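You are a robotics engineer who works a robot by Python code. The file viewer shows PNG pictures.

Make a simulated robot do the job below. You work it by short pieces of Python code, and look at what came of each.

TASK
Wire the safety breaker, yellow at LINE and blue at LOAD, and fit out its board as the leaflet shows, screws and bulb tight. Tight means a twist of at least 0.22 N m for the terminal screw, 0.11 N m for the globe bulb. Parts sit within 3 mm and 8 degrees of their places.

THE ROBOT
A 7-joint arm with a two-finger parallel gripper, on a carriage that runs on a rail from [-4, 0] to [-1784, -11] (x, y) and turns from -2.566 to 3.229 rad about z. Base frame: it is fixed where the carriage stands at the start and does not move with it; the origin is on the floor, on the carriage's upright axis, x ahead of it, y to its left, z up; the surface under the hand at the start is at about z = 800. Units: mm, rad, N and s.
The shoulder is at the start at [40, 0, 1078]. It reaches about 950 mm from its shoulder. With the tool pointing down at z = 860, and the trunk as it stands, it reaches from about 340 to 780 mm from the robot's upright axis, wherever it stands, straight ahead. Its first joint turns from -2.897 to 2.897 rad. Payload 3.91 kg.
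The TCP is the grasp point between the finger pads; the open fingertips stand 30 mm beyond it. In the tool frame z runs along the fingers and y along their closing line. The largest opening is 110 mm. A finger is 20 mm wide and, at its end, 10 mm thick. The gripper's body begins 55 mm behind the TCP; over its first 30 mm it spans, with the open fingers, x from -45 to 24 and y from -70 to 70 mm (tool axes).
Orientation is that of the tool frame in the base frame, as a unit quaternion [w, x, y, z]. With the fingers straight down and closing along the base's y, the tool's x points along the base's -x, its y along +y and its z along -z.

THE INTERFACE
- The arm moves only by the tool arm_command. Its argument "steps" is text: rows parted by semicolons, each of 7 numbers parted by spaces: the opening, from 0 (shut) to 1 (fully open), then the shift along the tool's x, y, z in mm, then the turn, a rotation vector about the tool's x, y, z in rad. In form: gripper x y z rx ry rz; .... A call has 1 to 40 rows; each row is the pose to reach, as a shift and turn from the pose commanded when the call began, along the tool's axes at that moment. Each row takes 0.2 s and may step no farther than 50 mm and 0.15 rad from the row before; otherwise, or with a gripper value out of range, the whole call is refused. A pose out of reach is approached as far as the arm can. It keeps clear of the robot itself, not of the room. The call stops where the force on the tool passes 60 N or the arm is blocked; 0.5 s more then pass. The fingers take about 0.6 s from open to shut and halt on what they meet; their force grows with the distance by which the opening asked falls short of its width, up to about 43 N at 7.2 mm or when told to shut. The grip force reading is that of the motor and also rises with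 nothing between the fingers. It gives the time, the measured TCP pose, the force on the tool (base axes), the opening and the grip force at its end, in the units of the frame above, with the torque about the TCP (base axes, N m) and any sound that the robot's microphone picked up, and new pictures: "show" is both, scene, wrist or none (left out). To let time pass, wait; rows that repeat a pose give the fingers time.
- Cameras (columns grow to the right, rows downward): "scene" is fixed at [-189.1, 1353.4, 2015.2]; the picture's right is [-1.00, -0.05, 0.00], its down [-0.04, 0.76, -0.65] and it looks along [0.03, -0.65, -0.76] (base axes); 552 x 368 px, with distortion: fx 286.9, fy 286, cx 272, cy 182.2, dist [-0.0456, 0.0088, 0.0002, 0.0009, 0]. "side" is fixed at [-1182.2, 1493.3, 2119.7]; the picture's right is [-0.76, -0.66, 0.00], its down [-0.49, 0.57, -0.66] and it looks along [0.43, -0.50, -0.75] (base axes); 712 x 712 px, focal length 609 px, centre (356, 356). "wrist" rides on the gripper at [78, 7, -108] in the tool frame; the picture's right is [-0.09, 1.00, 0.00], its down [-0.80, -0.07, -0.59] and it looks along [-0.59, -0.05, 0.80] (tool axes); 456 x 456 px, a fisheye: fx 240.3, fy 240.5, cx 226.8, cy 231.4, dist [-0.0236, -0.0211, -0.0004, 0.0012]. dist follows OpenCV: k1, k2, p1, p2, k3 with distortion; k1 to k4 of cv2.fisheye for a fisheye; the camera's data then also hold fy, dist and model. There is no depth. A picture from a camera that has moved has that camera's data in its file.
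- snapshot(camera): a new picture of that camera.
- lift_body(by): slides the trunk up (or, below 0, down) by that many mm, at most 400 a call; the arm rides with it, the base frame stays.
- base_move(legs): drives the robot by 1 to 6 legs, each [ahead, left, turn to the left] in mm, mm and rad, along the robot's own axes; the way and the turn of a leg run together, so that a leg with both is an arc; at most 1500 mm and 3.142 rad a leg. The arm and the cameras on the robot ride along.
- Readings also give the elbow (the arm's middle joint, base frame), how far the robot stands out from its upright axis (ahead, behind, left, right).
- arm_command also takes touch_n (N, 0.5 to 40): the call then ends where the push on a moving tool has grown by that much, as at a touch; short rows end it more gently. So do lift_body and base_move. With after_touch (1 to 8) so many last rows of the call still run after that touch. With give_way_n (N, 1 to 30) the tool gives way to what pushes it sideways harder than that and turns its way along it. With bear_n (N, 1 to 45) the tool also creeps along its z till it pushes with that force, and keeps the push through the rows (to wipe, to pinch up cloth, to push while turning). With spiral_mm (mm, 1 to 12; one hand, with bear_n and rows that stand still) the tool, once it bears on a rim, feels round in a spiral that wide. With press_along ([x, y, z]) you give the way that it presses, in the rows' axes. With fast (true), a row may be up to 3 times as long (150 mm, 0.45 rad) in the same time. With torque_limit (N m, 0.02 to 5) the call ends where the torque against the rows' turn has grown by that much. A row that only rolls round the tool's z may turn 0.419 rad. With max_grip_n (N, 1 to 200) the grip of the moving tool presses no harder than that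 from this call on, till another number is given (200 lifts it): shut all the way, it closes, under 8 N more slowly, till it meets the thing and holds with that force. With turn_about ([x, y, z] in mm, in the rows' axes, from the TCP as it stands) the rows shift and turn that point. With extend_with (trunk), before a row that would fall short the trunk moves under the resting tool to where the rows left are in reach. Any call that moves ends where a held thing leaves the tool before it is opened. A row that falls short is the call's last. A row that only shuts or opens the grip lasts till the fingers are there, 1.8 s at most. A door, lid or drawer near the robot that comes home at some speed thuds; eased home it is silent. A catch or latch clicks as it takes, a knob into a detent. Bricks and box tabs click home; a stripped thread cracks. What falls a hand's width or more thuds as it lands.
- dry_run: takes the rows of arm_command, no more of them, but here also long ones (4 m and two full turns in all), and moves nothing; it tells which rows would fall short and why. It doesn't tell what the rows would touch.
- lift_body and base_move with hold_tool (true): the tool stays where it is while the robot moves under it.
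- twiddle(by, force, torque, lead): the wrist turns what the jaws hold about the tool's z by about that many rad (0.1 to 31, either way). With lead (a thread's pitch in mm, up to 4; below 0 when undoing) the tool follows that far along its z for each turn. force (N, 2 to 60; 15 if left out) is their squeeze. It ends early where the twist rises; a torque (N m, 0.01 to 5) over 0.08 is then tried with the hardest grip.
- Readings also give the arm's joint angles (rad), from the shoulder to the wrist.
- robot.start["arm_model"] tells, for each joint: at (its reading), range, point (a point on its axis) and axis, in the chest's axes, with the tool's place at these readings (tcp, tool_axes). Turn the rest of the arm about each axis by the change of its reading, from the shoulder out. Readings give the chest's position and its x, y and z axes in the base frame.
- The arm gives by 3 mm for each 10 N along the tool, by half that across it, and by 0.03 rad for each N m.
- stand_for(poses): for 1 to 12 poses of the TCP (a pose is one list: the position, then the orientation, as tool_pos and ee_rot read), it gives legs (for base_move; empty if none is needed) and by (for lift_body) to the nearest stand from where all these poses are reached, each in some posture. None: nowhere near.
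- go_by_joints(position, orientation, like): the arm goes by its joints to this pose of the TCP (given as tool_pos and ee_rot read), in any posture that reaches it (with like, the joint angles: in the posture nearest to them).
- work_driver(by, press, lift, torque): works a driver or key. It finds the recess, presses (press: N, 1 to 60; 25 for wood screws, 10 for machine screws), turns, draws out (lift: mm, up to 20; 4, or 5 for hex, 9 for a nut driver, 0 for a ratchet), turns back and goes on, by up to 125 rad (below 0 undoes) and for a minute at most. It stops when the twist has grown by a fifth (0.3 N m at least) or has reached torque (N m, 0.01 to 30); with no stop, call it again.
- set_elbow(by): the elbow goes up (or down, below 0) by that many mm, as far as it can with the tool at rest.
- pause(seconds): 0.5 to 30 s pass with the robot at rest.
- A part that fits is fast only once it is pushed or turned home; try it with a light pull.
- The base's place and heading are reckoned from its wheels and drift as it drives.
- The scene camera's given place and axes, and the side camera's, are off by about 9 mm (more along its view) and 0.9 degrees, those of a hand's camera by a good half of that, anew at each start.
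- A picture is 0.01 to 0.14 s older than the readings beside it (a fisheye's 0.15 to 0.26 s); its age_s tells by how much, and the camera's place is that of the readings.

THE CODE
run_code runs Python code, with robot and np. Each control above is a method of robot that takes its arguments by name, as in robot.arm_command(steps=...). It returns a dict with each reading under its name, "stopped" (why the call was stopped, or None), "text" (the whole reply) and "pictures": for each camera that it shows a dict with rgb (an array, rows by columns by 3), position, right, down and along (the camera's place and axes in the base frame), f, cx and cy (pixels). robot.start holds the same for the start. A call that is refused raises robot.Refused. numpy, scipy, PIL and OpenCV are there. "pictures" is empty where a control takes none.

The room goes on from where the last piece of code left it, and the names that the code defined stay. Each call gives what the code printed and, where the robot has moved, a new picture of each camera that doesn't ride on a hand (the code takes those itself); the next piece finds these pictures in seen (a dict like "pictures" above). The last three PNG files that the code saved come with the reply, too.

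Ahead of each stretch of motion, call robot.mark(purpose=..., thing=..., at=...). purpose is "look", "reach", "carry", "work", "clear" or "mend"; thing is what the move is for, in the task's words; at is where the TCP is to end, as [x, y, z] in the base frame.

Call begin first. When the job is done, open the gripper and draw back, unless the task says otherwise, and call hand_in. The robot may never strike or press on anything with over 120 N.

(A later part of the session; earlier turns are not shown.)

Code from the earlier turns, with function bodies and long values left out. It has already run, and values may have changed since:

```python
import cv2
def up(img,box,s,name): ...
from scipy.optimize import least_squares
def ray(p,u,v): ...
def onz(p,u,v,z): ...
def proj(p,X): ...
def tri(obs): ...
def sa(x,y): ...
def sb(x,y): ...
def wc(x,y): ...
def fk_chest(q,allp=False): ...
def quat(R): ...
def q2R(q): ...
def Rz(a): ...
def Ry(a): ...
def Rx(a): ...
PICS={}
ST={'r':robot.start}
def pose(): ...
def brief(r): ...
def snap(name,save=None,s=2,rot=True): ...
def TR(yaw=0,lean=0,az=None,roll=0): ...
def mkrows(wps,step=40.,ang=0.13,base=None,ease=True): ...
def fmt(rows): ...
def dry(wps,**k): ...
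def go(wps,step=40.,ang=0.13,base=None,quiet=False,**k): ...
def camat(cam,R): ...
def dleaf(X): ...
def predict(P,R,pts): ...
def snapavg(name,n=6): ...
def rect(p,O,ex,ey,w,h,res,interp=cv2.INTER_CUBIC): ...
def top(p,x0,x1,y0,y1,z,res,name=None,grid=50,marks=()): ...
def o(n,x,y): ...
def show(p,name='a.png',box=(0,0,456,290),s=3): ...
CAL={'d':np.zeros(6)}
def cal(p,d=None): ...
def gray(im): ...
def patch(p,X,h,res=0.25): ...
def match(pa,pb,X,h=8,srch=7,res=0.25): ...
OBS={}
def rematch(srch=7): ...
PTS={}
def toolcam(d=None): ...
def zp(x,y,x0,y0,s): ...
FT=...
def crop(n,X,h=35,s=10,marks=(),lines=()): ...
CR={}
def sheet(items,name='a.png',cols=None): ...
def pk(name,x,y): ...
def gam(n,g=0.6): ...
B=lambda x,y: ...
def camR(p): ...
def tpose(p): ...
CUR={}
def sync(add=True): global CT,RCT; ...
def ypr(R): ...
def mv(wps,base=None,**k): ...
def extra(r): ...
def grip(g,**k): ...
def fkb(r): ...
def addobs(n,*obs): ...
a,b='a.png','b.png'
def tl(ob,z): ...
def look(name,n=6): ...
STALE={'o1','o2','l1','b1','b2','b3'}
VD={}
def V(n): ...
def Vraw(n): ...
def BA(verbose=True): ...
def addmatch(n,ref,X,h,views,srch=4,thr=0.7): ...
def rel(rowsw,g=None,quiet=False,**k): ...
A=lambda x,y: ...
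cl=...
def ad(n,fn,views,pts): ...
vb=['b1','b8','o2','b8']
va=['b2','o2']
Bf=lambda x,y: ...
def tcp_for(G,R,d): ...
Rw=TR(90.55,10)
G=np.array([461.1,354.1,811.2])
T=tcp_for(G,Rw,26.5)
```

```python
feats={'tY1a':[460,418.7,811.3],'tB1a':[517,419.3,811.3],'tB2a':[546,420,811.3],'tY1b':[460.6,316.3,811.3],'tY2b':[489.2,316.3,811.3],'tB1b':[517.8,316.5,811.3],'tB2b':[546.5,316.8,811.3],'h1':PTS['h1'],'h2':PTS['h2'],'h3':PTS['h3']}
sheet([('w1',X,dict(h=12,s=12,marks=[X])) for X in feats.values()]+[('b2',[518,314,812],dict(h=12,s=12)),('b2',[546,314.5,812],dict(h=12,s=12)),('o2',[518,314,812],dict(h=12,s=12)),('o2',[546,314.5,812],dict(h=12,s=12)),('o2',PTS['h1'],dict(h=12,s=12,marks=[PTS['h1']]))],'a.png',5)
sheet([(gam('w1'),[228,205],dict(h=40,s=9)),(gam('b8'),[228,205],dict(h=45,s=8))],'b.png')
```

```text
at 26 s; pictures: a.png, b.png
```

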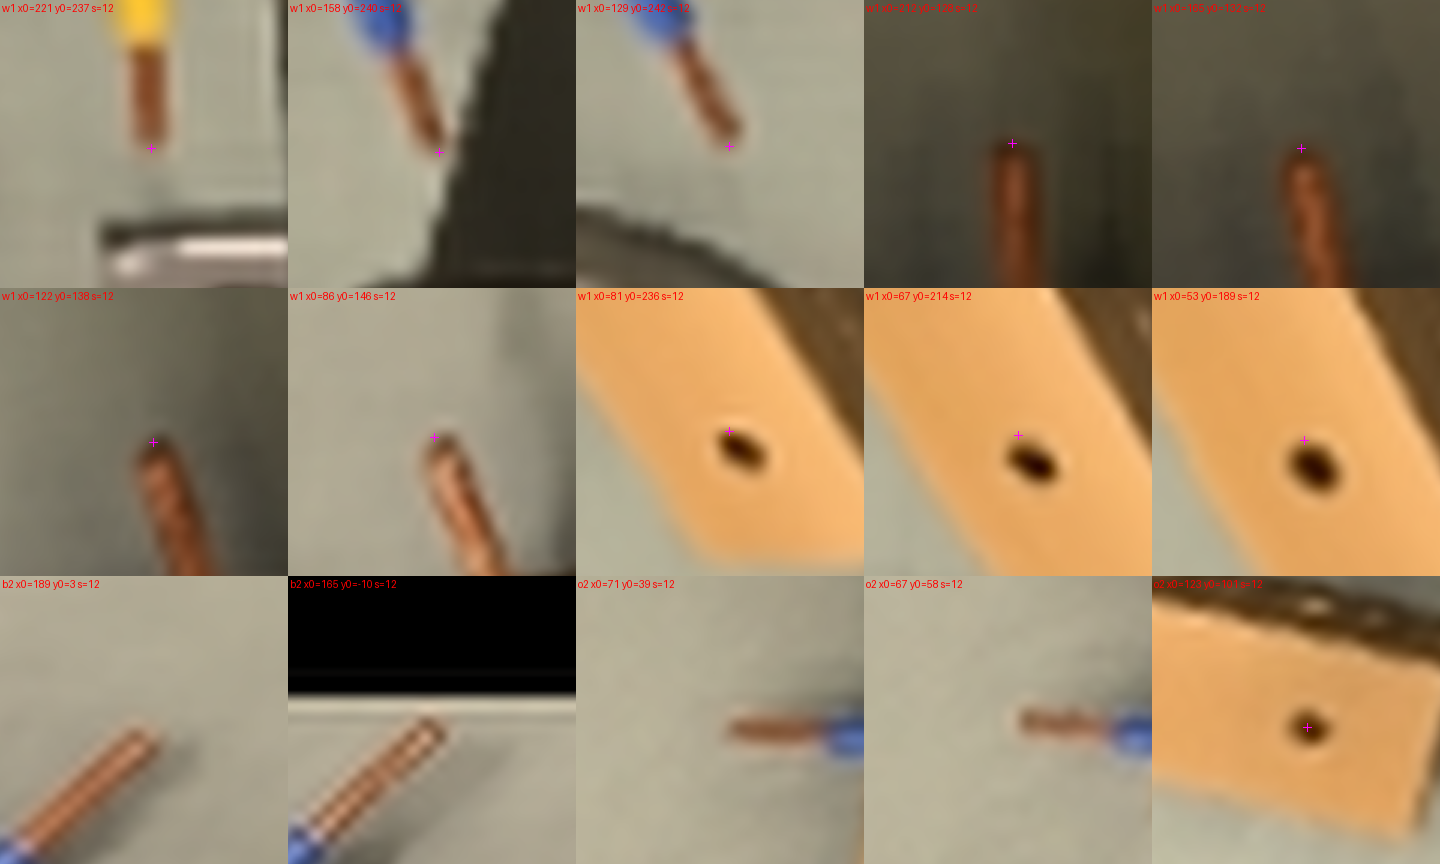

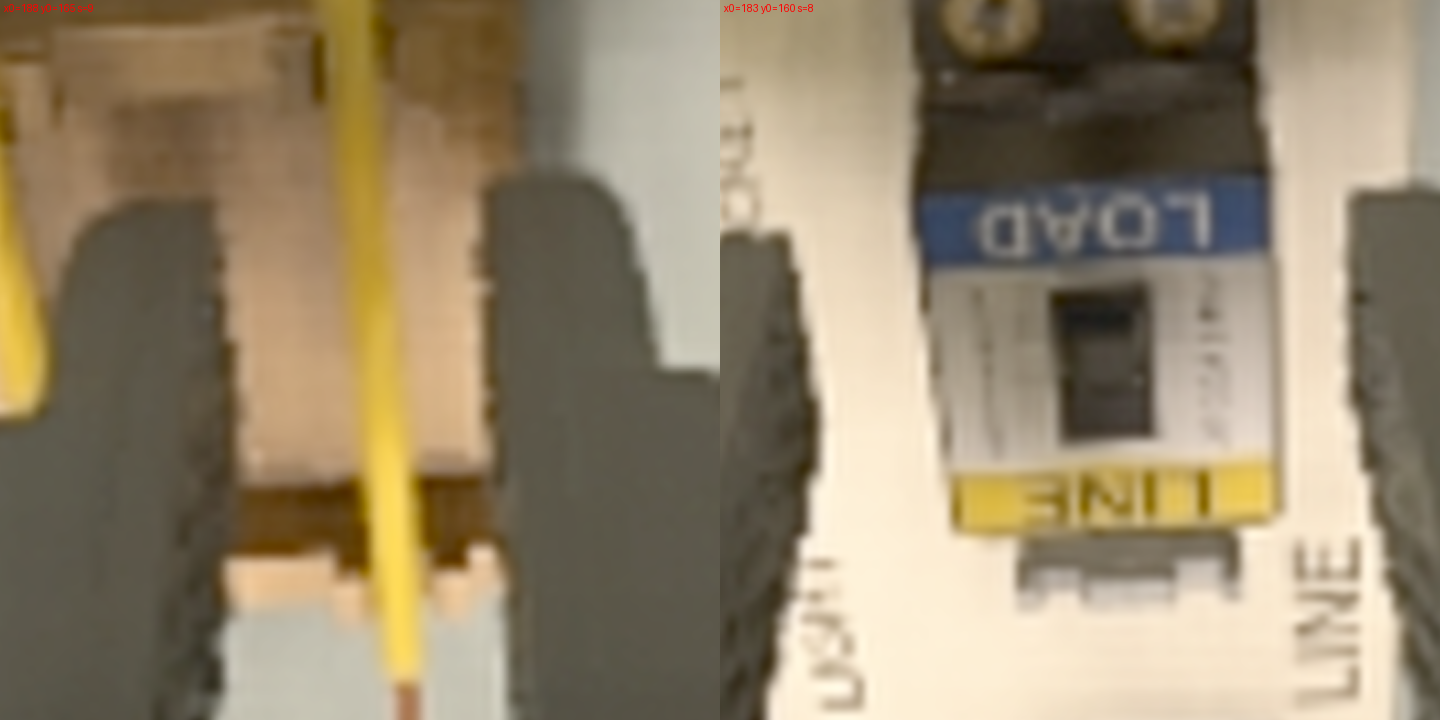

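```python
addobs('tY1a',(a,150,146));addobs('tB1a',(a,432,141));addobs('tB2a',(a,729,137));addobs('tY1b',(a,1014,151));addobs('tY2b',(a,1301,157))
addobs('tB1b',(a,155,449),(a,148,737),(a,730,729));addobs('tB2b',(a,440,443),(a,435,726),(a,1021,720))
addobs('h1',(a,742,451));addobs('h2',(a,1031,464));addobs('h3',(a,1314,467))
for k in('Lg_a','Lg_b','p1','p2'):OBS.pop(k,None)
TOOLOBS=[(zp(213,199,188,165,9),[9.0,-8.85,30],[.3,.4]),(zp(485,181,188,165,9),[9.0,8.85,30],[.3,.4]),
 (zp(789-720,232,183,160,8),[9.0,-21.8,30],[.3,.4]),(zp(1350-720,191,183,160,8),[9.0,21.8,30],[.3,.4])]
BA()
tc=toolcam()
for uv,X,s_ in TOOLOBS:print(proj(tc,np.array(X,float))-uv)
for n in OBS:print(n,PTS[n])
print(tpose(PICS['w1'])[0], V('w1')['position']-Vraw('w1')['position'])
```

```text
d [-0.64  1.83  2.65  2.38  3.16 -8.49] sd [0.49 0.4  0.5  2.44 2.64 1.9 ] hw 8.98 cost 67.7
   b1 [-1.05  0.58 -0.8  -3.41 -5.27  5.7 ]
   b2 [-0.72  0.13 -0.57 -1.09 -0.31 -1.21]
   b3 [-0.44  1.47 -0.17 -0.48 -0.22 -0.39]
   b4 [-0.11  0.6   0.06 -0.42  0.04 -0.39]
   b5 [-0.21 -0.21  0.1   0.08 -0.16 -0.04]
   b6 [ 0.05 -0.1  -0.3   0.33 -0.08  0.19]
   b7 [ 0.77  0.27  0.24 -0.39  0.62  0.26]
   b8 [-0.34 -0.1  -0.16  0.19 -0.72  0.09]
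   o1 [ 0.76  0.5   0.62 -2.18  3.15  0.61]
   o2 [ 1.49 -1.61 -0.38  1.27 -0.33  0.97]
   w1 [-0.25 -0.52 -0.06  0.65 -0.06 -0.4 ]
rms px 0.17
   ('Dg3', 'b2') [1.02 0.14]
   ('tY1a', 'b4') [-0.79 -0.11]
   ('Dc1', 'o2') [-0.18 -1.21]
[0.9  0.04]
[-1.4   0.08]
[ 0.89 -0.17]
[-0.87  0.16]
cNR [374.26 464.7  808.19]
LAMP [448.58 507.14 808.35]
LOAD [381.47 530.47 808.63]
LINE [381.32 662.76 809.73]
sock [578.44 579.02 824.03]
h1 [596.41 410.73 810.07]
h2 [596.82 380.8  810.19]
h3 [597.03 351.09 809.94]
tY1a [460.26 414.31 812.89]
tY2a [488.56 415.17 812.11]
tB1a [516.44 415.33 812.15]
tB2a [544.34 415.43 812.63]
tY1b [461.01 315.37 813.05]
tY2b [488.96 315.35 813.27]
ear [453.63 453.22 801.82]
cFR [533.05 466.16 807.28]
lpin [488.35 507.3  815.98]
scr [480.08 437.06 812.05]
SOCK [448.11 590.21 808.17]
s1 [487.65 573.4  810.59]
s2 [487.42 617.36 810.75]
l1 [502.16 661.42 810.67]
l2 [472.16 661.57 810.3 ]
cp1 [423.27 499.77 824.95]
cp2 [393.49 499.15 826.49]
Lc_a [425.79 683.17 808.56]
Lc_b [387.42 686.04 805.21]
rA [416.03 565.49 832.63]
rB [399.26 565.57 832.32]
Dc1 [426.17 493.65 826.47]
Dc2 [427.37 506.69 819.55]
Dg2b [413.9  506.57 819.24]
Dg3b [402.71 506.65 819.66]
Dg2 [413.41 493.1  820.74]
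Dg3 [402.54 493.06 820.25]
tB1b [517.07 315.65 812.79]
tB2b [545.06 315.96 812.67]
[461.53 348.33 850.9 ] [ 0.21 -0.41 -0.34]
at 26 s; pictures: none, as the robot has not moved
```

```python
FT2=[(uv,a_,b_,54.95) for uv,(a_,b_) in FT]+[(zp(213,199,188,165,9),1,-1,8.85),(zp(485,181,188,165,9),1,1,8.85),(zp(789-720,232,183,160,8),1,-1,21.8),(zp(1350-720,191,183,160,8),1,1,21.8)]
FPAR=np.array([9.,0.6])
def BA(verbose=True):
    names=[n for n in OBS if len(OBS[n])>1];views=sorted({v for n in names for v in OBS[n]})
    x0=np.concatenate([CAL['d'],FPAR]+[VD.get(v,np.zeros(6)) for v in views]+[PTS[n] for n in names]);k0=8;k1=k0+6*len(views)
    sig=np.array([[1.5]*3+[5]*3 if v in STALE else [0.5]*3+[1.0]*3 for v in views])
    byv={v:([i for i,n in enumerate(names) if v in OBS[n]],np.array([OBS[n][v] for n in names if v in OBS[n]])) for v in views}
    def res(x,split=False):
        d=x[:6];vd=x[k0:k1].reshape(-1,6);P=x[k1:].reshape(-1,3);r=[];lab=[]
        for i,v in enumerate(views):
            idx,uv=byv[v];r.append((proj(cal(PICS[v],d+vd[i]),P[idx])-uv)/0.3);lab+=[(names[k],v) for k in idx]
        tc=toolcam(d)
        for uv,a,b,hw in FT2:r.append([(proj(tc,np.array([x[6]*a,(hw+x[7])*b,30.]))-uv)/0.4]);lab.append(('ft',(a,b,hw)))
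        r=np.vstack(r)
        if split:return lab,r
        return np.concatenate([r.ravel(),d[:3]/4,d[3:]/7,(vd/sig).ravel()])
    s=least_squares(res,x0,loss='soft_l1',f_scale=1.5)
    x=s.x;cov=np.linalg.inv(s.jac.T@s.jac)
    print('d',x[:6],'sd',np.sqrt(np.diag(cov))[:6],'finger',x[6:8],'cost %.1f'%s.cost)
    CAL['d']=x[:6].copy();FPAR[:]=x[6:8]
    for v,e in zip(views,x[k0:k1].reshape(-1,6)):
        VD[v]=e.copy()
        if verbose:print('  ',v,e)
    for n,X in zip(names,x[k1:].reshape(-1,3)):PTS[n]=X.copy()
    lab,r=res(x,True);print('rms px %.2f'%(np.sqrt(np.mean(np.square(r)))*0.3))
    for l,e in zip(lab,r):
        if np.linalg.norm(e)>2.5:print('  ',l,e*0.3)
OBS.pop('Dg3');OBS.pop('Dc1')
BA()
for n in OBS:print(n,PTS[n])
def truepose(n):
    p=V(n);tc=toolcam();R=camR(p)@camR(tc).T;return np.array(p['position'])-R@np.array(tc['position']),R
print(truepose('w1')[0],ypr(truepose('w1')[1]))
```

```text
d [-0.82  2.07 -0.04  1.15  4.39 -9.64] sd [0.46 0.45 0.7  2.53 2.71 2.11] finger [9.12 0.89] cost 40.7
   b1 [-1.1   0.6  -0.69 -3.2  -5.46  5.35]
   b2 [-0.23  0.35 -0.5  -0.06 -0.11 -0.59]
   b3 [ 0.15  1.5  -0.02 -0.53  0.16 -0.06]
   b4 [ 0.47  0.67  0.23 -0.29  0.36 -0.09]
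   b5 [-0.3  -0.21  0.17  0.03 -0.03 -0.12]
   b6 [-0.01 -0.08 -0.34  0.18 -0.11  0.12]
   b7 [ 0.79  0.34  0.3  -0.21  0.35  0.15]
   b8 [-0.45 -0.03 -0.17 -0.02 -0.56  0.08]
   o1 [ 0.4   0.5   0.75 -2.18  1.25  0.71]
   o2 [ 0.77 -0.52  0.46  0.57 -0.51  0.95]
   w1 [-0.69 -0.46 -0.01  0.32  0.01 -0.52]
rms px 0.14
   ('tY1a', 'b4') [-0.76 -0.13]
cNR [374.44 463.48 810.45]
LAMP [448.71 506.05 810.55]
LOAD [381.54 529.26 810.89]
LINE [381.24 661.32 812.38]
sock [578.72 578.26 826.07]
h1 [597.   409.84 811.99]
h2 [597.51 379.86 812.05]
h3 [597.8  350.08 811.74]
tY1a [460.57 413.32 814.76]
tY2a [488.91 414.15 814.15]
tB1a [516.85 414.35 814.11]
tB2a [544.78 414.49 814.58]
tY1b [461.48 314.06 814.63]
tY2b [489.55 314.1  814.84]
ear [453.86 452.13 803.97]
cFR [533.33 465.2  809.35]
lpin [488.53 506.28 818.13]
scr [480.38 436.03 814.13]
SOCK [448.14 589.24 810.29]
s1 [487.73 572.43 812.76]
s2 [487.44 616.46 812.91]
l1 [502.15 660.64 812.81]
l2 [472.09 660.7  812.47]
cp1 [423.39 498.64 827.37]
cp2 [393.65 497.96 828.92]
Lc_a [425.59 681.83 811.22]
Lc_b [387.31 684.23 808.32]
rA [416.14 564.8  833.69]
rB [399.22 564.9  833.27]
Dc2 [427.47 505.55 821.78]
Dg2b [414.01 505.39 821.46]
Dg3b [402.81 505.45 821.9 ]
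Dg2 [413.53 491.92 822.97]
tB1b [517.73 314.44 814.4 ]
tB2b [545.8  314.79 814.32]
[462.18 347.93 850.52] [90.7  10.19 91.63]
at 26 s; pictures: none, as the robot has not moved
```

```python
CUR['p']=truepose('w1');Rw=CUR['p'][1]
G=np.array([461.1,354.7,814.5]);T=tcp_for(G,Rw,26.3)
mv([(T+[0,0,4],Rw),(T,Rw)])
grip(0.0)
p=look('w2');print(CUR['p'][0]-T)
sheet([(gam('w2'),[228,180],dict(h=80,s=6))],'a.png')
```

```text
t 27.1 P [462.06 350.48 840.2 ] err [ 0.83  0.43 -0.19] rot err [-0.65  0.48 -0.39] ypr [90.67 10.15 91.77] F [-0.7, -0.7, -0.3] T [0.01, 0.01, 0.02] w 17.7 gf 0.1
t 27.7 P [461.98 350.43 840.29] ypr [90.67 10.15 91.85] F [0.4, -0.6, 0.2] T [0.01, 0.01, 0.0] w 2.3 gf 43.0
  > mean force: [0.2, 0.01, 0.32]
[ 0.7   0.34 -0.1 ]
at 28 s; pictures: scene, side, a.png
```

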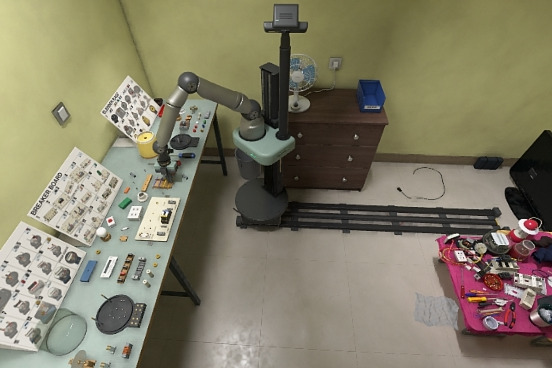

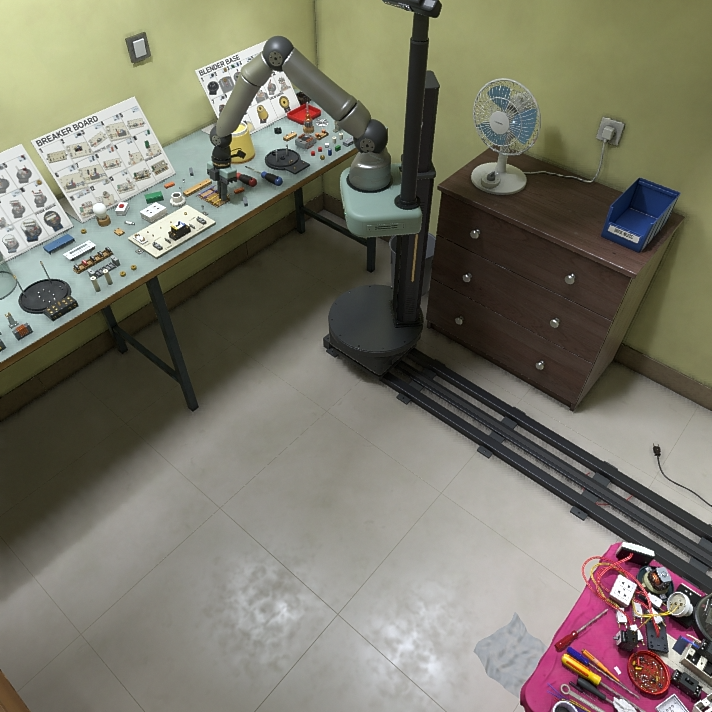

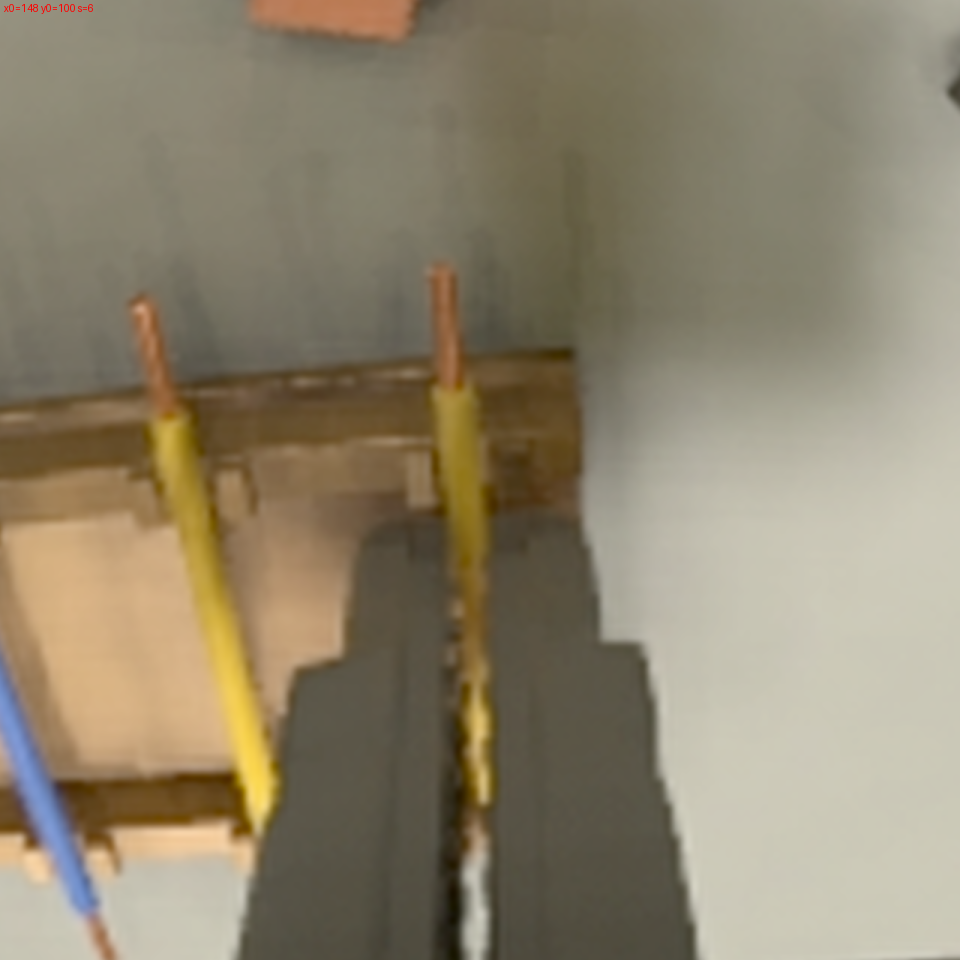

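```python
A=lambda x,y:pk('a.png',x,y)
Pt,Rt=truepose('w2');tipw=onz(*A(441,266),814.5);print(tipw,Rt.T@(tipw-Pt),onz(*A(141,297),814.5))
TIP=Rt.T@(tipw-Pt);WDIR=Rt.T@np.array([-0.0096,1,0])
BC=np.array([407.4,593.9,810.3]);BY=np.radians(0.55)
def bw(u,v,h=0):return BC+Rz(BY)@np.array([u,v,h],float)
Rw=TR(90.55,10.15)
T=bw(8.5,37.0,11.1)-Rw@TIP;print(T)
robot.mark(purpose='carry',thing='yellow wire',at=T.tolist())
P,R=CUR['p']
mv([(P+[0,0,25],Rw,None,25),([458,400,895],Rw),([440,600,900],Rw),(T+[3,0,40],Rw),(T+[0,0,10],Rw,None,16)])
p=look('w3');print(CUR['p'][0]-T,ypr(CUR['p'][1]));show(V('w3'))
top(V('w3'),365,460,590,730,821.4,0.13,'b.png',grid=10,marks=[bw(s_*8.5,v,11.1) for s_ in(1,-1) for v in(35.5,49,54,88.5)])
```

```text
[462.69 314.27 814.5 ] [40.11 -0.41 19.01] [490.86 314.48 814.5 ]
[414.79 667.11 847.19]
t 31.3 P [414.77 667.88 856.68] err [-0.01  0.78 -0.5 ] rot err [ 5.83 -3.39 -5.6 ] ypr [90.25 10.48 89.17] F [-0.2, -0.5, -0.4] T [0.02, 0.02, 0.06] w 2.3 gf 43.1
[-0.    0.66  9.58] [90.24 10.47 89.22]
at 32 s; pictures: scene, side, a.png, b.png
```

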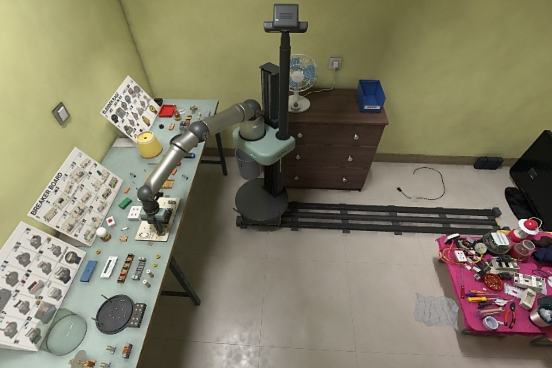

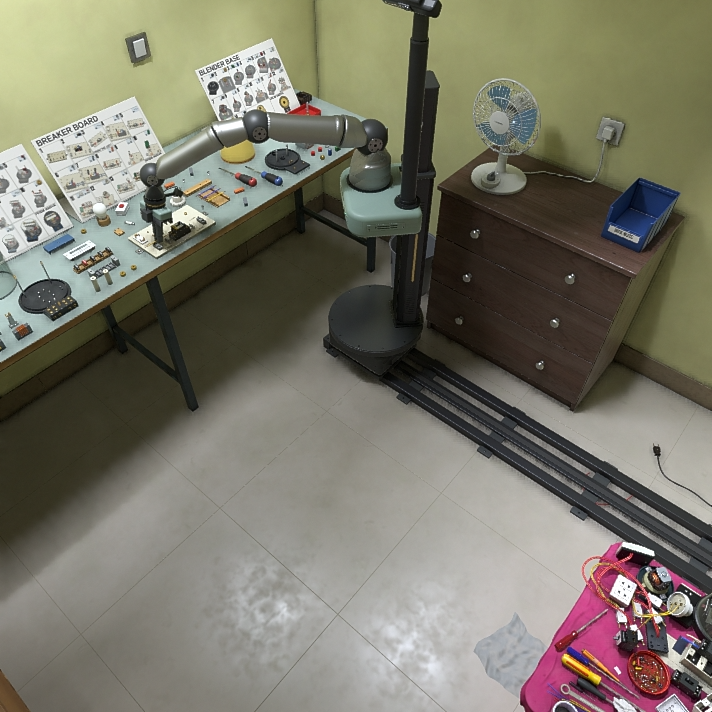

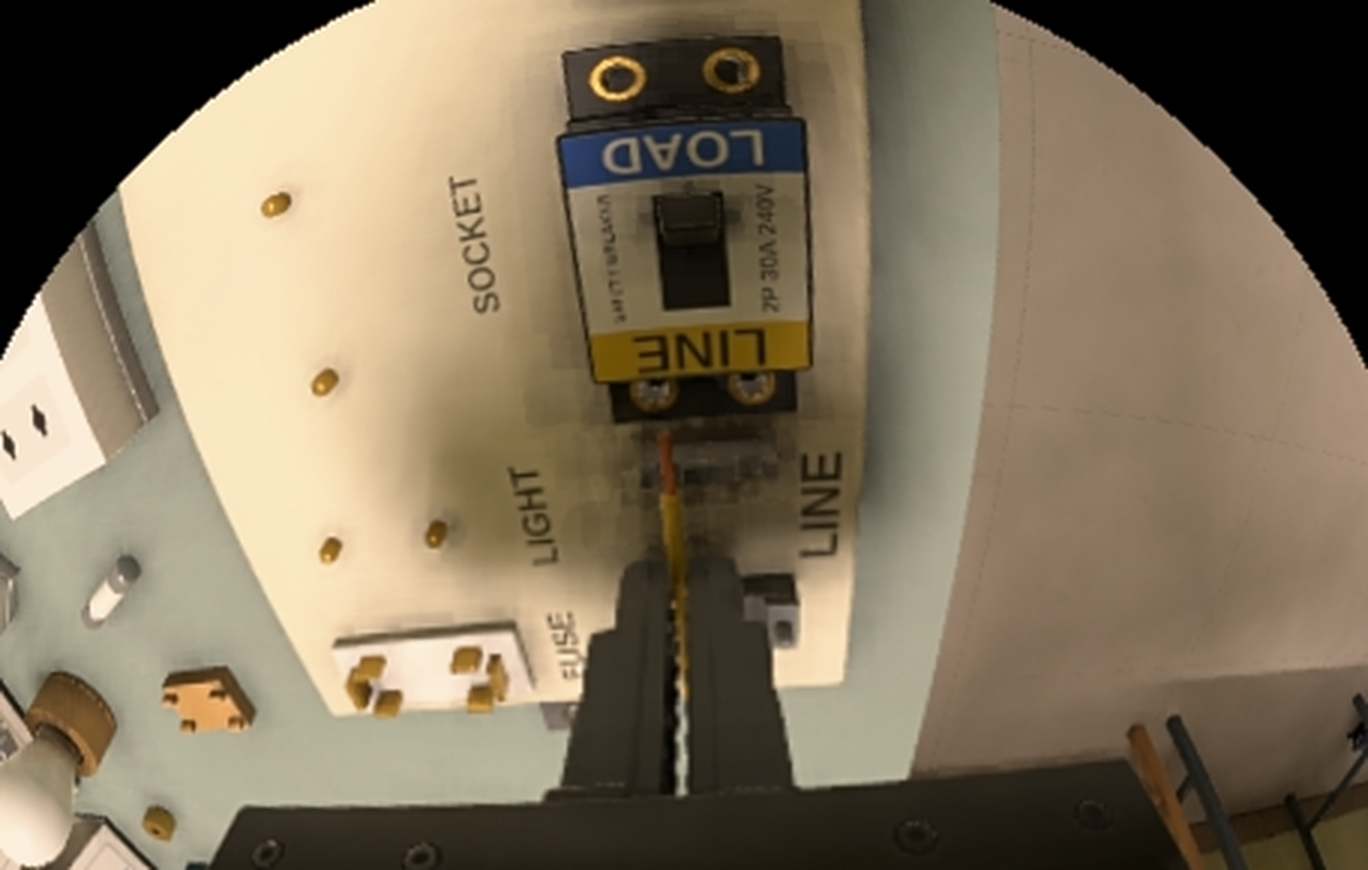

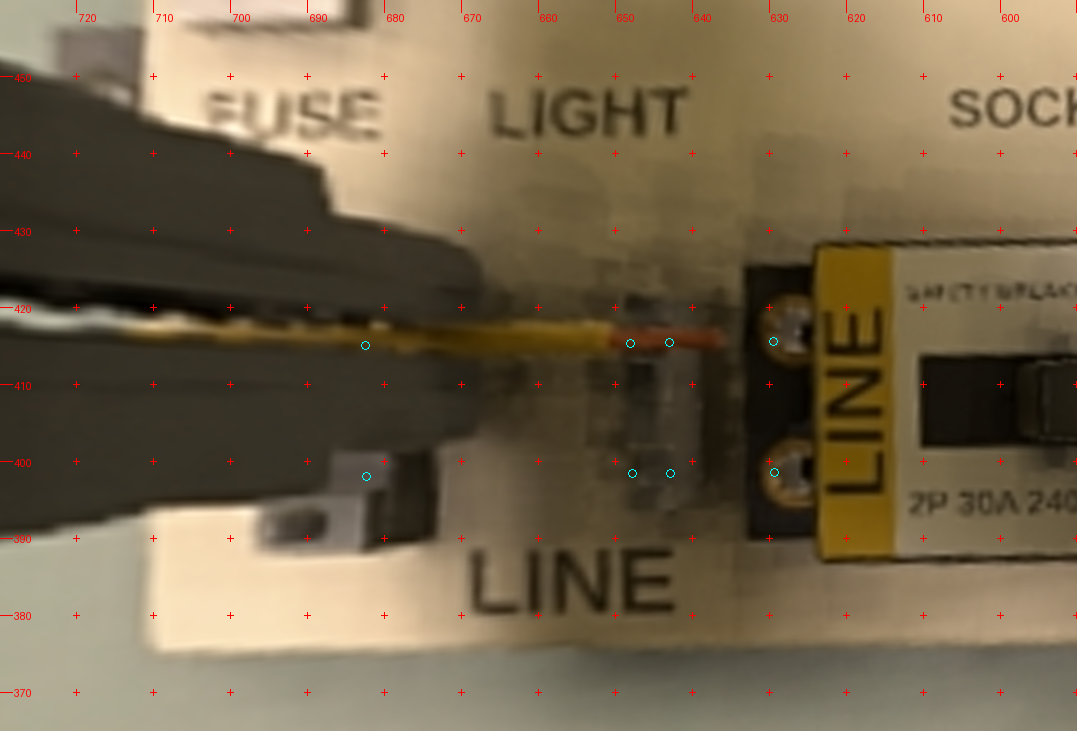

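```python
def blob(n,X,r=7,kind='pin'):
    p=V(n);c=proj(p,np.array(X,float));s=4
    for it in range(2):
        x0,y0=c[0]-r,c[1]-r
        M=np.array([[1/s,0,x0],[0,1/s,y0]]);im=cv2.warpAffine(p['rgb'],M,(2*r*s+1,2*r*s+1),flags=cv2.INTER_CUBIC|cv2.WARP_INVERSE_MAP).astype(np.float32)
        yy,xx=np.mgrid[:im.shape[0],:im.shape[1]];rr=np.hypot(xx-r*s,yy-r*s)/s
        if kind=='pin':
            f=1-im[...,2]/np.maximum(im[...,0],1);bg=np.median(f[(rr>r-1.2)&(rr<r)]);pkv=np.percentile(f[rr<r],95)
            m=(f>(bg+pkv)/2)&(rr<r)
            if pkv-bg<0.1:return None
        else:
            f=im[...,0]-im[...,2];bg=np.median(f[(rr>r-1.2)&(rr<r)]);pkv=np.percentile(f[rr<r],92)
            m=((f>bg+(pkv-bg)*0.45)&(rr<r)).astype(np.uint8)
            pts=cv2.findNonZero(m);hull=cv2.convexHull(pts);m=np.zeros_like(m);cv2.fillConvexPoly(m,hull,1);m=m>0
        c=np.array([x0+xx[m].mean()/s,y0+yy[m].mean()/s])
    return c
for k in('s1','s2','l1','l2'):
    c=blob('w3',PTS[k],9);print(k,c,c-proj(V('w3'),PTS[k]));OBS[k]['w3']=c
for k in('rA','rB'):
    c=blob('w3',PTS[k],13,'ring');print(k,c,c-proj(V('w3'),PTS[k]));OBS[k]['w3']=c
for k in('s1','s2'):
    for v in('b5','b6','b7','b8'):
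        c=blob(v,PTS[k],7);print(k,v,c-OBS[k].get(v,c));OBS[k][v]=c
addmatch('SOCK','b5',None,9,['w3']);addmatch('LINE','b1',None,9,['w3','b8']);addmatch('LIGHT','w3',[447.3,659,810.4],9,['b1','o2'])
addmatch('cNL','w3',onz(V('w3'),*zp(843,684,0,0,3),810.4),4,['o2'])
addmatch('cFL','w3',onz(V('w3'),*zp(331,715,0,0,3),810.4),4,['o2'])
BA()
for n in('s1','s2','l1','l2','rA','rB','LINE','LIGHT','SOCK','cNL','cFL','cNR','cFR','LAMP'):print(n,PTS[n])
print(truepose('w3')[0],ypr(truepose('w3')[1]),CUR['p'][0])
sheet([(gam('w3'),[228,150],dict(h=50,s=9))],'a.png')
```

```text
s1 [91.6  67.84] [-1.13  0.22]
s2 [107.8  127.04] [-0.81 -0.06]
l1 [109.7  182.96] [-0.7 -0.1]
l2 [144.98 177.51] [-0.98 -0.24]
rA [205.23  25.71] [-1.83  0.56]
rB [243.42  22.8 ] [-1.71 -0.32]
s1 b5 [-0.06 -0.02]
s1 b6 [0. 0.]
s1 b7 [0. 0.]
s1 b8 [-0.15  0.08]
s2 b5 [ 0.12 -0.18]
s2 b6 [0. 0.]
s2 b7 [0. 0.]
s2 b8 [ 0.26 -0.3 ]
SOCK w3 0.87
LINE w3 0.77 b8 0.66
LIGHT b1 0.00 o2 0.00
cNL o2 0.99
cFL o2 0.99
d [-0.56  1.98 -0.07  1.09  3.66 -9.17] sd [0.43 0.42 0.68 2.32 2.47 2.03] finger [9.1  0.88] cost 42.1
   b1 [-1.17  0.59 -0.61 -2.84 -5.75  5.02]
   b2 [-0.21  0.41 -0.43  0.03 -0.01 -0.71]
   b3 [ 0.14  1.56  0.04 -0.47  0.31 -0.15]
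   b4 [ 0.46  0.72  0.29 -0.23  0.52 -0.16]
   b5 [-0.46 -0.23  0.17  0.05 -0.08 -0.18]
   b6 [-0.16 -0.09 -0.34  0.2  -0.18  0.03]
   b7 [ 0.6   0.32  0.32 -0.18  0.37  0.14]
   b8 [-0.6  -0.04 -0.2  -0.09 -0.68  0.11]
   o1 [ 0.45  0.47  0.81 -2.06  1.13  0.88]
   o2 [ 0.67 -0.58  0.42  0.55 -0.75  0.14]
   w1 [-0.72 -0.51 -0.04  0.37  0.01 -0.54]
   w3 [ 0.46  0.09 -0.02 -0.14 -0.01  0.32]
rms px 0.13
   ('tY1a', 'b4') [-0.77 -0.13]
s1 [487.75 572.23 812.82]
s2 [487.41 616.23 812.8 ]
l1 [502.17 660.45 812.77]
l2 [472.11 660.36 812.54]
rA [416.25 564.98 832.93]
rB [399.22 564.76 833.36]
LINE [381.39 660.72 812.77]
LIGHT [447.7  678.42 785.37]
SOCK [448.01 588.9  810.69]
cNL [370.97 725.73 807.56]
cFL [531.55 723.97 809.99]
cNR [374.35 463.4  810.37]
cFR [533.26 464.99 809.33]
LAMP [448.67 505.91 810.5 ]
[414.33 667.87 856.86] [90.23 10.48 89.27] [414.78 667.77 856.76]
at 32 s; pictures: a.png
```

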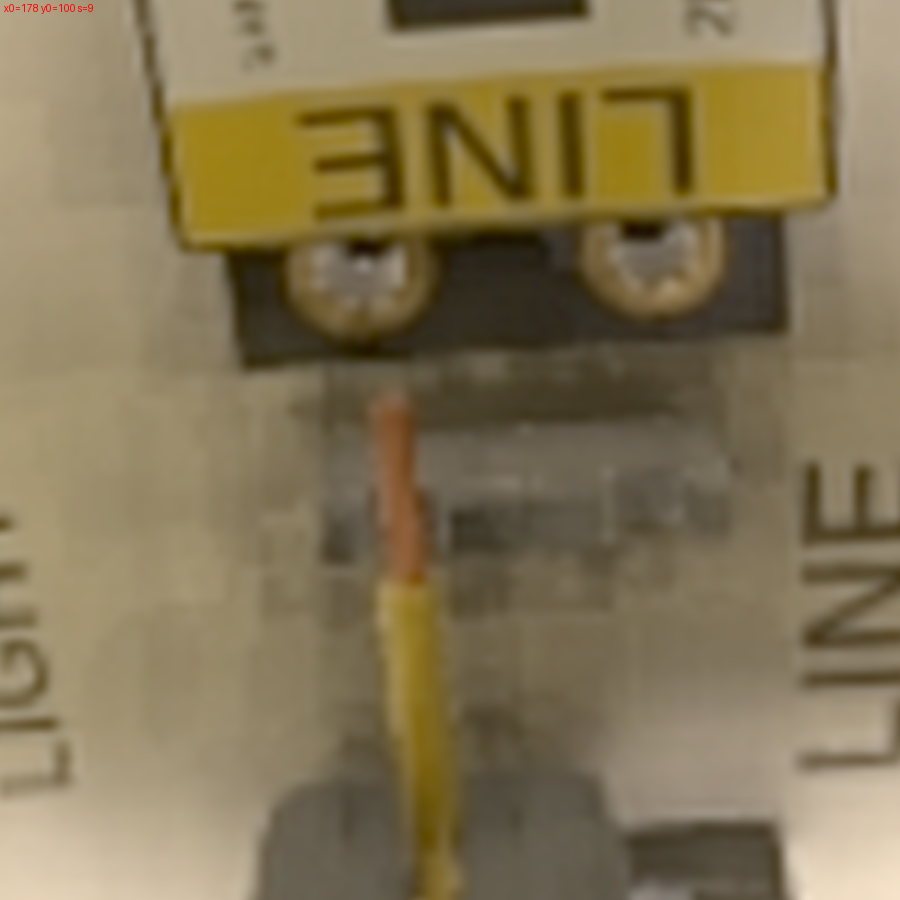

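```python
OBS.pop('LIGHT');PTS.pop('LIGHT')
A=lambda x,y:pk('a.png',x,y)
print('rings',onz(*A(361,268),833),onz(*A(654,251),833),'face',onz(*A(245,368),833),onz(*A(787,333),833))
Pt,Rt=truepose('w3');tw=Pt+Rt@TIP;print('tip',tw,onz(*A(392,399),tw[2]),onz(*A(408,584),tw[2]),onz(*A(432,770),tw[2]),'dir',Rt@WDIR*100)
print(proj(V('w3'),tw)-A(392,399)[1:])
```

```text
rings [415.61 621.88 833.  ] [398.69 621.91 833.  ] face [423.07 627.8  833.  ] [390.92 627.6  833.  ]
tip [414.95 631.89 830.87] [414.7  631.76 830.87] [414.84 645.22 830.87] [414.46 660.2  830.87] dir [ -0.12 100.     0.57]
[-0.44  0.24]
at 32 s; pictures: none, as the robot has not moved
```

```python
CUR['p']=truepose('w3');Rw=TR(90.65,10.15)
T=np.array([415.55,629.4,821.4])-Rw@TIP;print(T)
mv([(T+[0,0,5],Rw),(T+[0,0,-1.5],Rw,None,1.7)],touch_n=2.5)
p=look('w4');print(ST['r']['text'].split('\n')[3:6])
def loc(n,keys=None,verbose=True):
    """locate a settled view on the board from pins and rings"""
    VD[n]=np.zeros(6);ob=[]
    for k in (keys or LOCK):
        c0=proj(V(n),PTS[k]);dist=np.linalg.norm(PTS[k]-V(n)['position'])
        if not(12<c0[1]<250 and np.hypot(c0[0]-227,c0[1]-231)<228):continue
        kind='ring' if k[0]=='r' else 'pin';r=int(round((6.3 if kind=='ring' else 6)*240/dist+1))
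        try:c=blob(n,PTS[k],r,kind)
        except Exception as e:c=None
        if c is not None and np.linalg.norm(c-c0)<4:ob.append((k,c))
    def res(x):
        p=cal(PICS[n],CAL['d']+x);return np.concatenate([((proj(p,PTS[k])-c)/0.3) for k,c in ob]+[x[:3]/0.6,x[3:]/1.0])
    s=least_squares(res,np.zeros(6),loss='soft_l1');VD[n]=s.x
    tp_=truepose(n)
    if verbose:print(n,'loc',{k:np.round(proj(V(n),PTS[k])-c,1).tolist() for k,c in ob},'true',tp_[0],'minus reading',tp_[0]-tpose(PICS[n])[0],ypr(tp_[1]))
    CUR['p']=tp_;return tp_
LOCK=['s1','s2','l1','l2','rA','rB']
Pt,Rt=loc('w4');print('tip',Pt+Rt@TIP)
sheet([(gam('w4'),[228,150],dict(h=50,s=9))],'a.png')
```

```text
[414.73 665.53 847.19]
t 33.2 P [414.43 664.72 845.26] err [-0.3  -0.81 -0.43] rot err [-5.96  5.6   1.5 ] ypr [90.71  9.82 92.61] F [-0.2, -0.7, 0.6] T [-0.01, -0.02, 0.02] w 2.3 gf 42.9
['wrist_force: [0.9, -0.1, 0.0]', 'mean force: [0.69, 0.17, 0.07]', 'torque: [0.01, -0.02, -0.03]']
w4 loc {'s1': [0.0, -0.1], 's2': [-0.1, -0.0], 'l1': [-0.1, -0.0], 'l2': [-0.1, 0.2], 'rA': [0.2, -0.3], 'rB': [-0.1, 1.9]} true [415.14 665.36 846.08] minus reading [0.66 0.69 0.8 ] [90.68  9.82 92.37]
tip [415.87 629.08 820.51]
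at 34 s; pictures: scene, side, a.png
```

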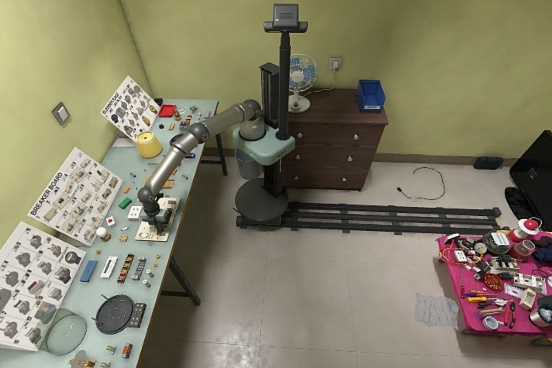

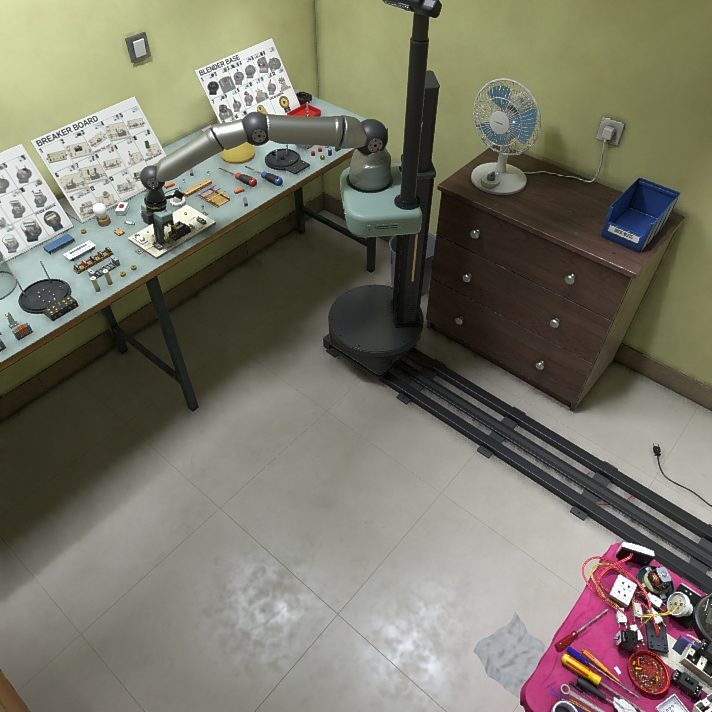

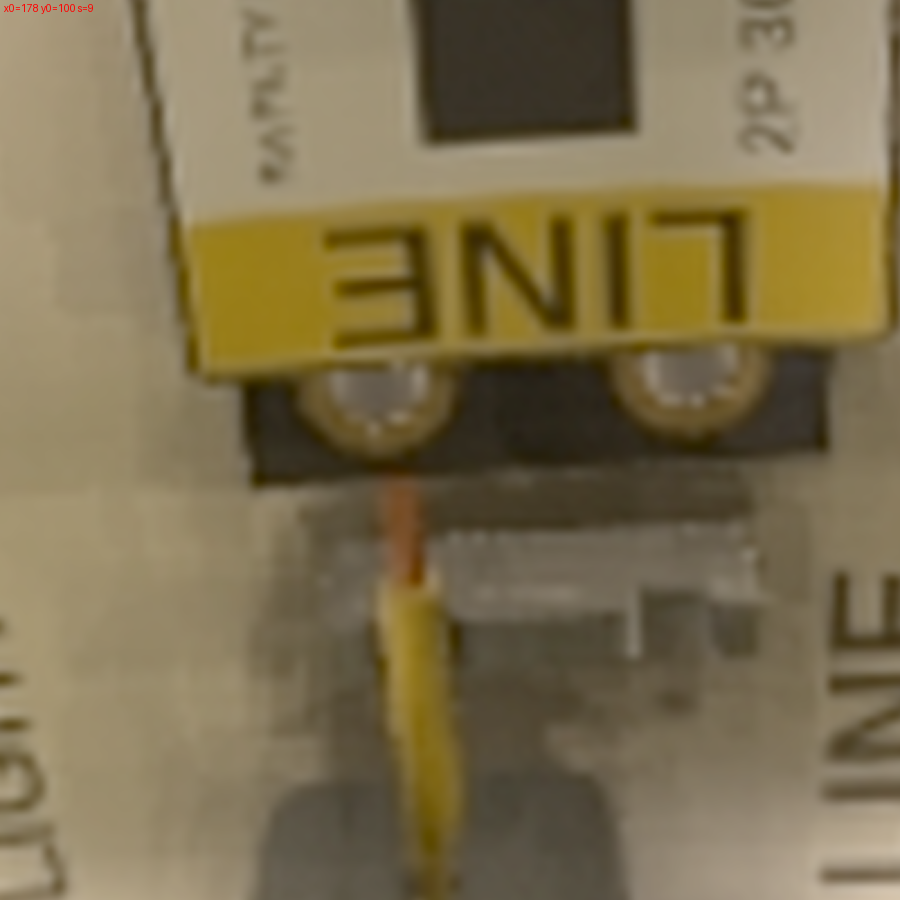

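```python
robot.mark(purpose='work',thing='yellow wire',at=[415,653,846])
P,R=CUR['p']
mv([(P+[-0.05,-14,0],R,None,2)],touch_n=5)
p=look('w5');Pt,Rt=loc('w5');print('tip',Pt+Rt@TIP,ST['r']['text'].split('\n')[3:6])
sheet([(gam('w5'),[228,170],dict(h=50,s=9))],'a.png')
```

```text
t 36.0 P [416.42 652.86 846.  ] err [ 1.33  1.5  -0.08] rot err [1.46 0.49 0.84] ypr [90.72  9.9  92.55] F [0.9, 0.5, 0.4] T [-0.01, -0.04, -0.01] w 2.3 gf 43.2
  STOP: stopped in row 8: the force on the tool changed by as much as was asked; the commanded pose now lies on the row's line, as far along as the tool got
  > stopped in row 8: the force on the tool changed by as much as was asked; the commanded pose now lies on the row's line, as far along as the tool got
w5 loc {'s1': [-0.0, -0.0], 's2': [-0.1, -0.0], 'l1': [-0.1, -0.2], 'l2': [-0.0, 0.1], 'rA': [0.2, 0.2]} true [415.1  653.68 846.46] minus reading [-1.35  0.78  0.38] [90.72  9.92 92.62]
tip [415.84 617.45 820.82] ['wrist_force: [0.4, 0.5, 1.2]', 'mean force: [0.81, 0.27, 0.39]', 'torque: [0.02, -0.04, -0.03]']
at 37 s; pictures: scene, side, a.png
```

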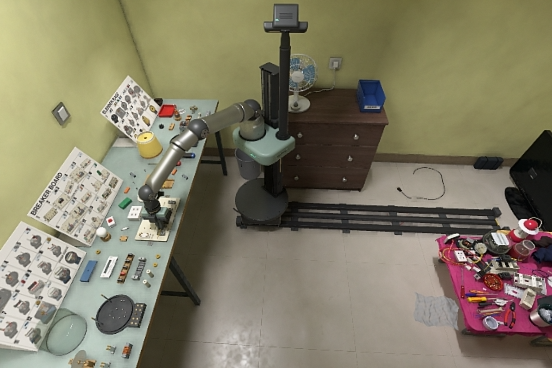

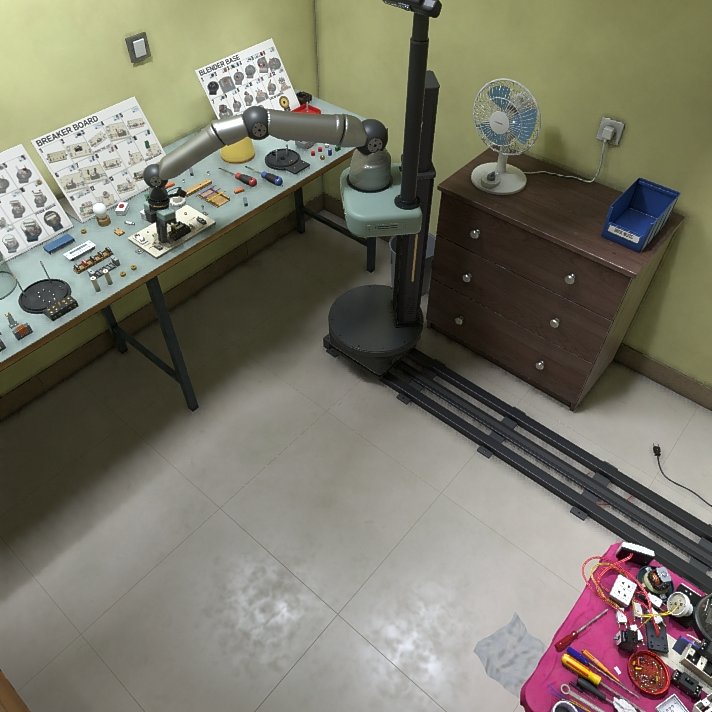

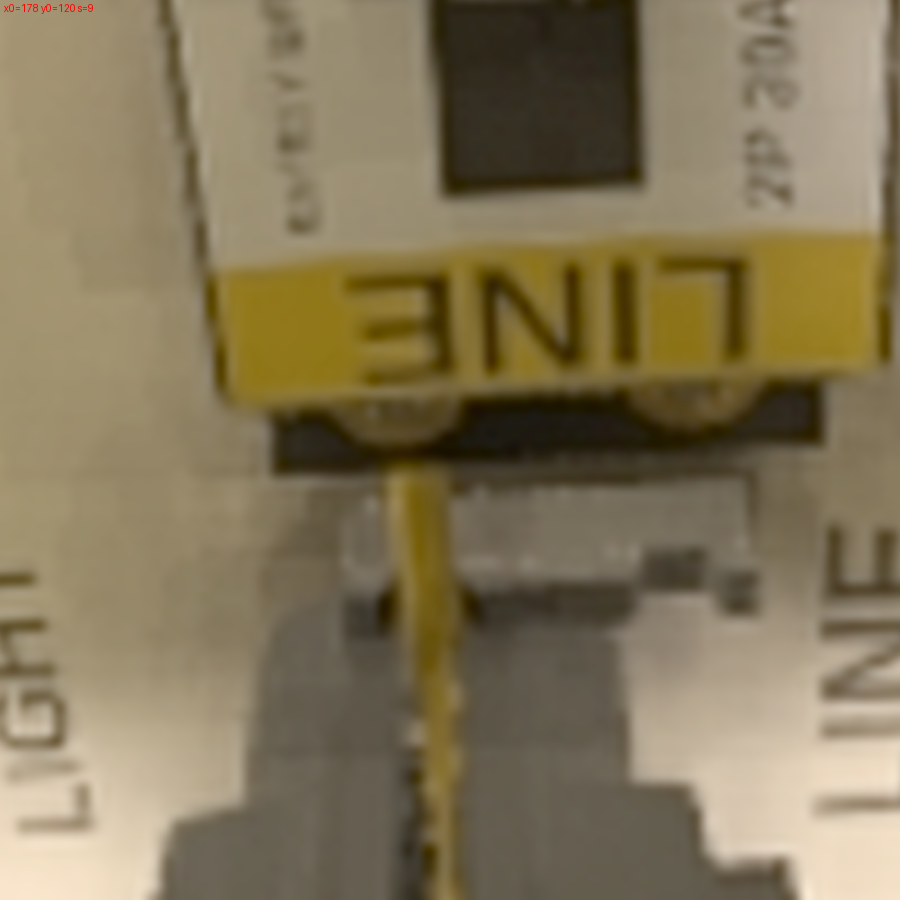

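```python
P,R=CUR['p']
rel([(0,0,0),(0,3,0),(0,6,0)],g=0.075)
grip(0.0)
p=look('w6');P6,R6=loc('w6')
mv([(P6+[0.05,-6,0],R6,None,1.5)],touch_n=5)
p=look('w7');P7,R7=loc('w7');print('moved',P7-P6,ST['r']['text'].split('\n')[3:6])
sheet([(gam('w6'),[228,170],dict(h=42,s=9)),(gam('w7'),[228,170],dict(h=42,s=9))],'a.png')
```

```text
t 37.8 P [414.99 659.51 845.6 ] ypr [90.7   9.86 92.8 ] F [-0.7, 0.0, 0.3] T [0.04, 0.0, 0.01] w 8.4 gf 0.0
t 38.4 P [415.31 659.43 845.52] ypr [90.68  9.86 92.66] F [-0.1, -0.6, 0.5] T [0.03, 0.02, -0.02] w 2.4 gf 42.5
  > mean force: [0.39, 0.13, 0.15]
w6 loc {'s1': [0.1, -0.1], 's2': [-0.0, -0.0], 'l1': [-0.0, 0.0], 'l2': [-0.1, 0.2], 'rA': [0.1, 0.0], 'rB': [-0.0, -0.0]} true [415.27 659.46 846.  ] minus reading [-0.02 -0.08  0.47] [90.64  9.88 92.54]
t 40.6 P [415.54 658.31 847.32] err [0.22 4.84 1.32] rot err [ 9.07 -0.88  1.43] ypr [90.73 10.39 92.22] F [-0.1, 0.9, -0.9] T [-0.01, -0.02, 0.0] w 2.4 gf 42.5
  STOP: stopped in row 5: the force on the tool changed by as much as was asked; the commanded pose now lies on the row's line, as far along as the tool got
  > stopped in row 5: the force on the tool changed by as much as was asked; the commanded pose now lies on the row's line, as far along as the tool got
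w7 loc {'s1': [-0.0, -0.2], 's2': [-0.1, -0.1], 'l1': [-0.1, 0.1], 'l2': [0.0, 0.2], 'rA': [0.3, -0.2], 'rB': [-0.2, 3.6]} true [415.19 658.08 846.43] minus reading [-0.18  0.06  0.38] [90.69 10.09 91.71]
moved [-0.08 -1.39  0.43] ['wrist_force: [-0.7, 2.1, 0.4]', 'mean force: [-0.03, 1.86, 0.14]', 'torque: [0.09, 0.0, -0.01]']
at 41 s; pictures: scene, side, a.png
```

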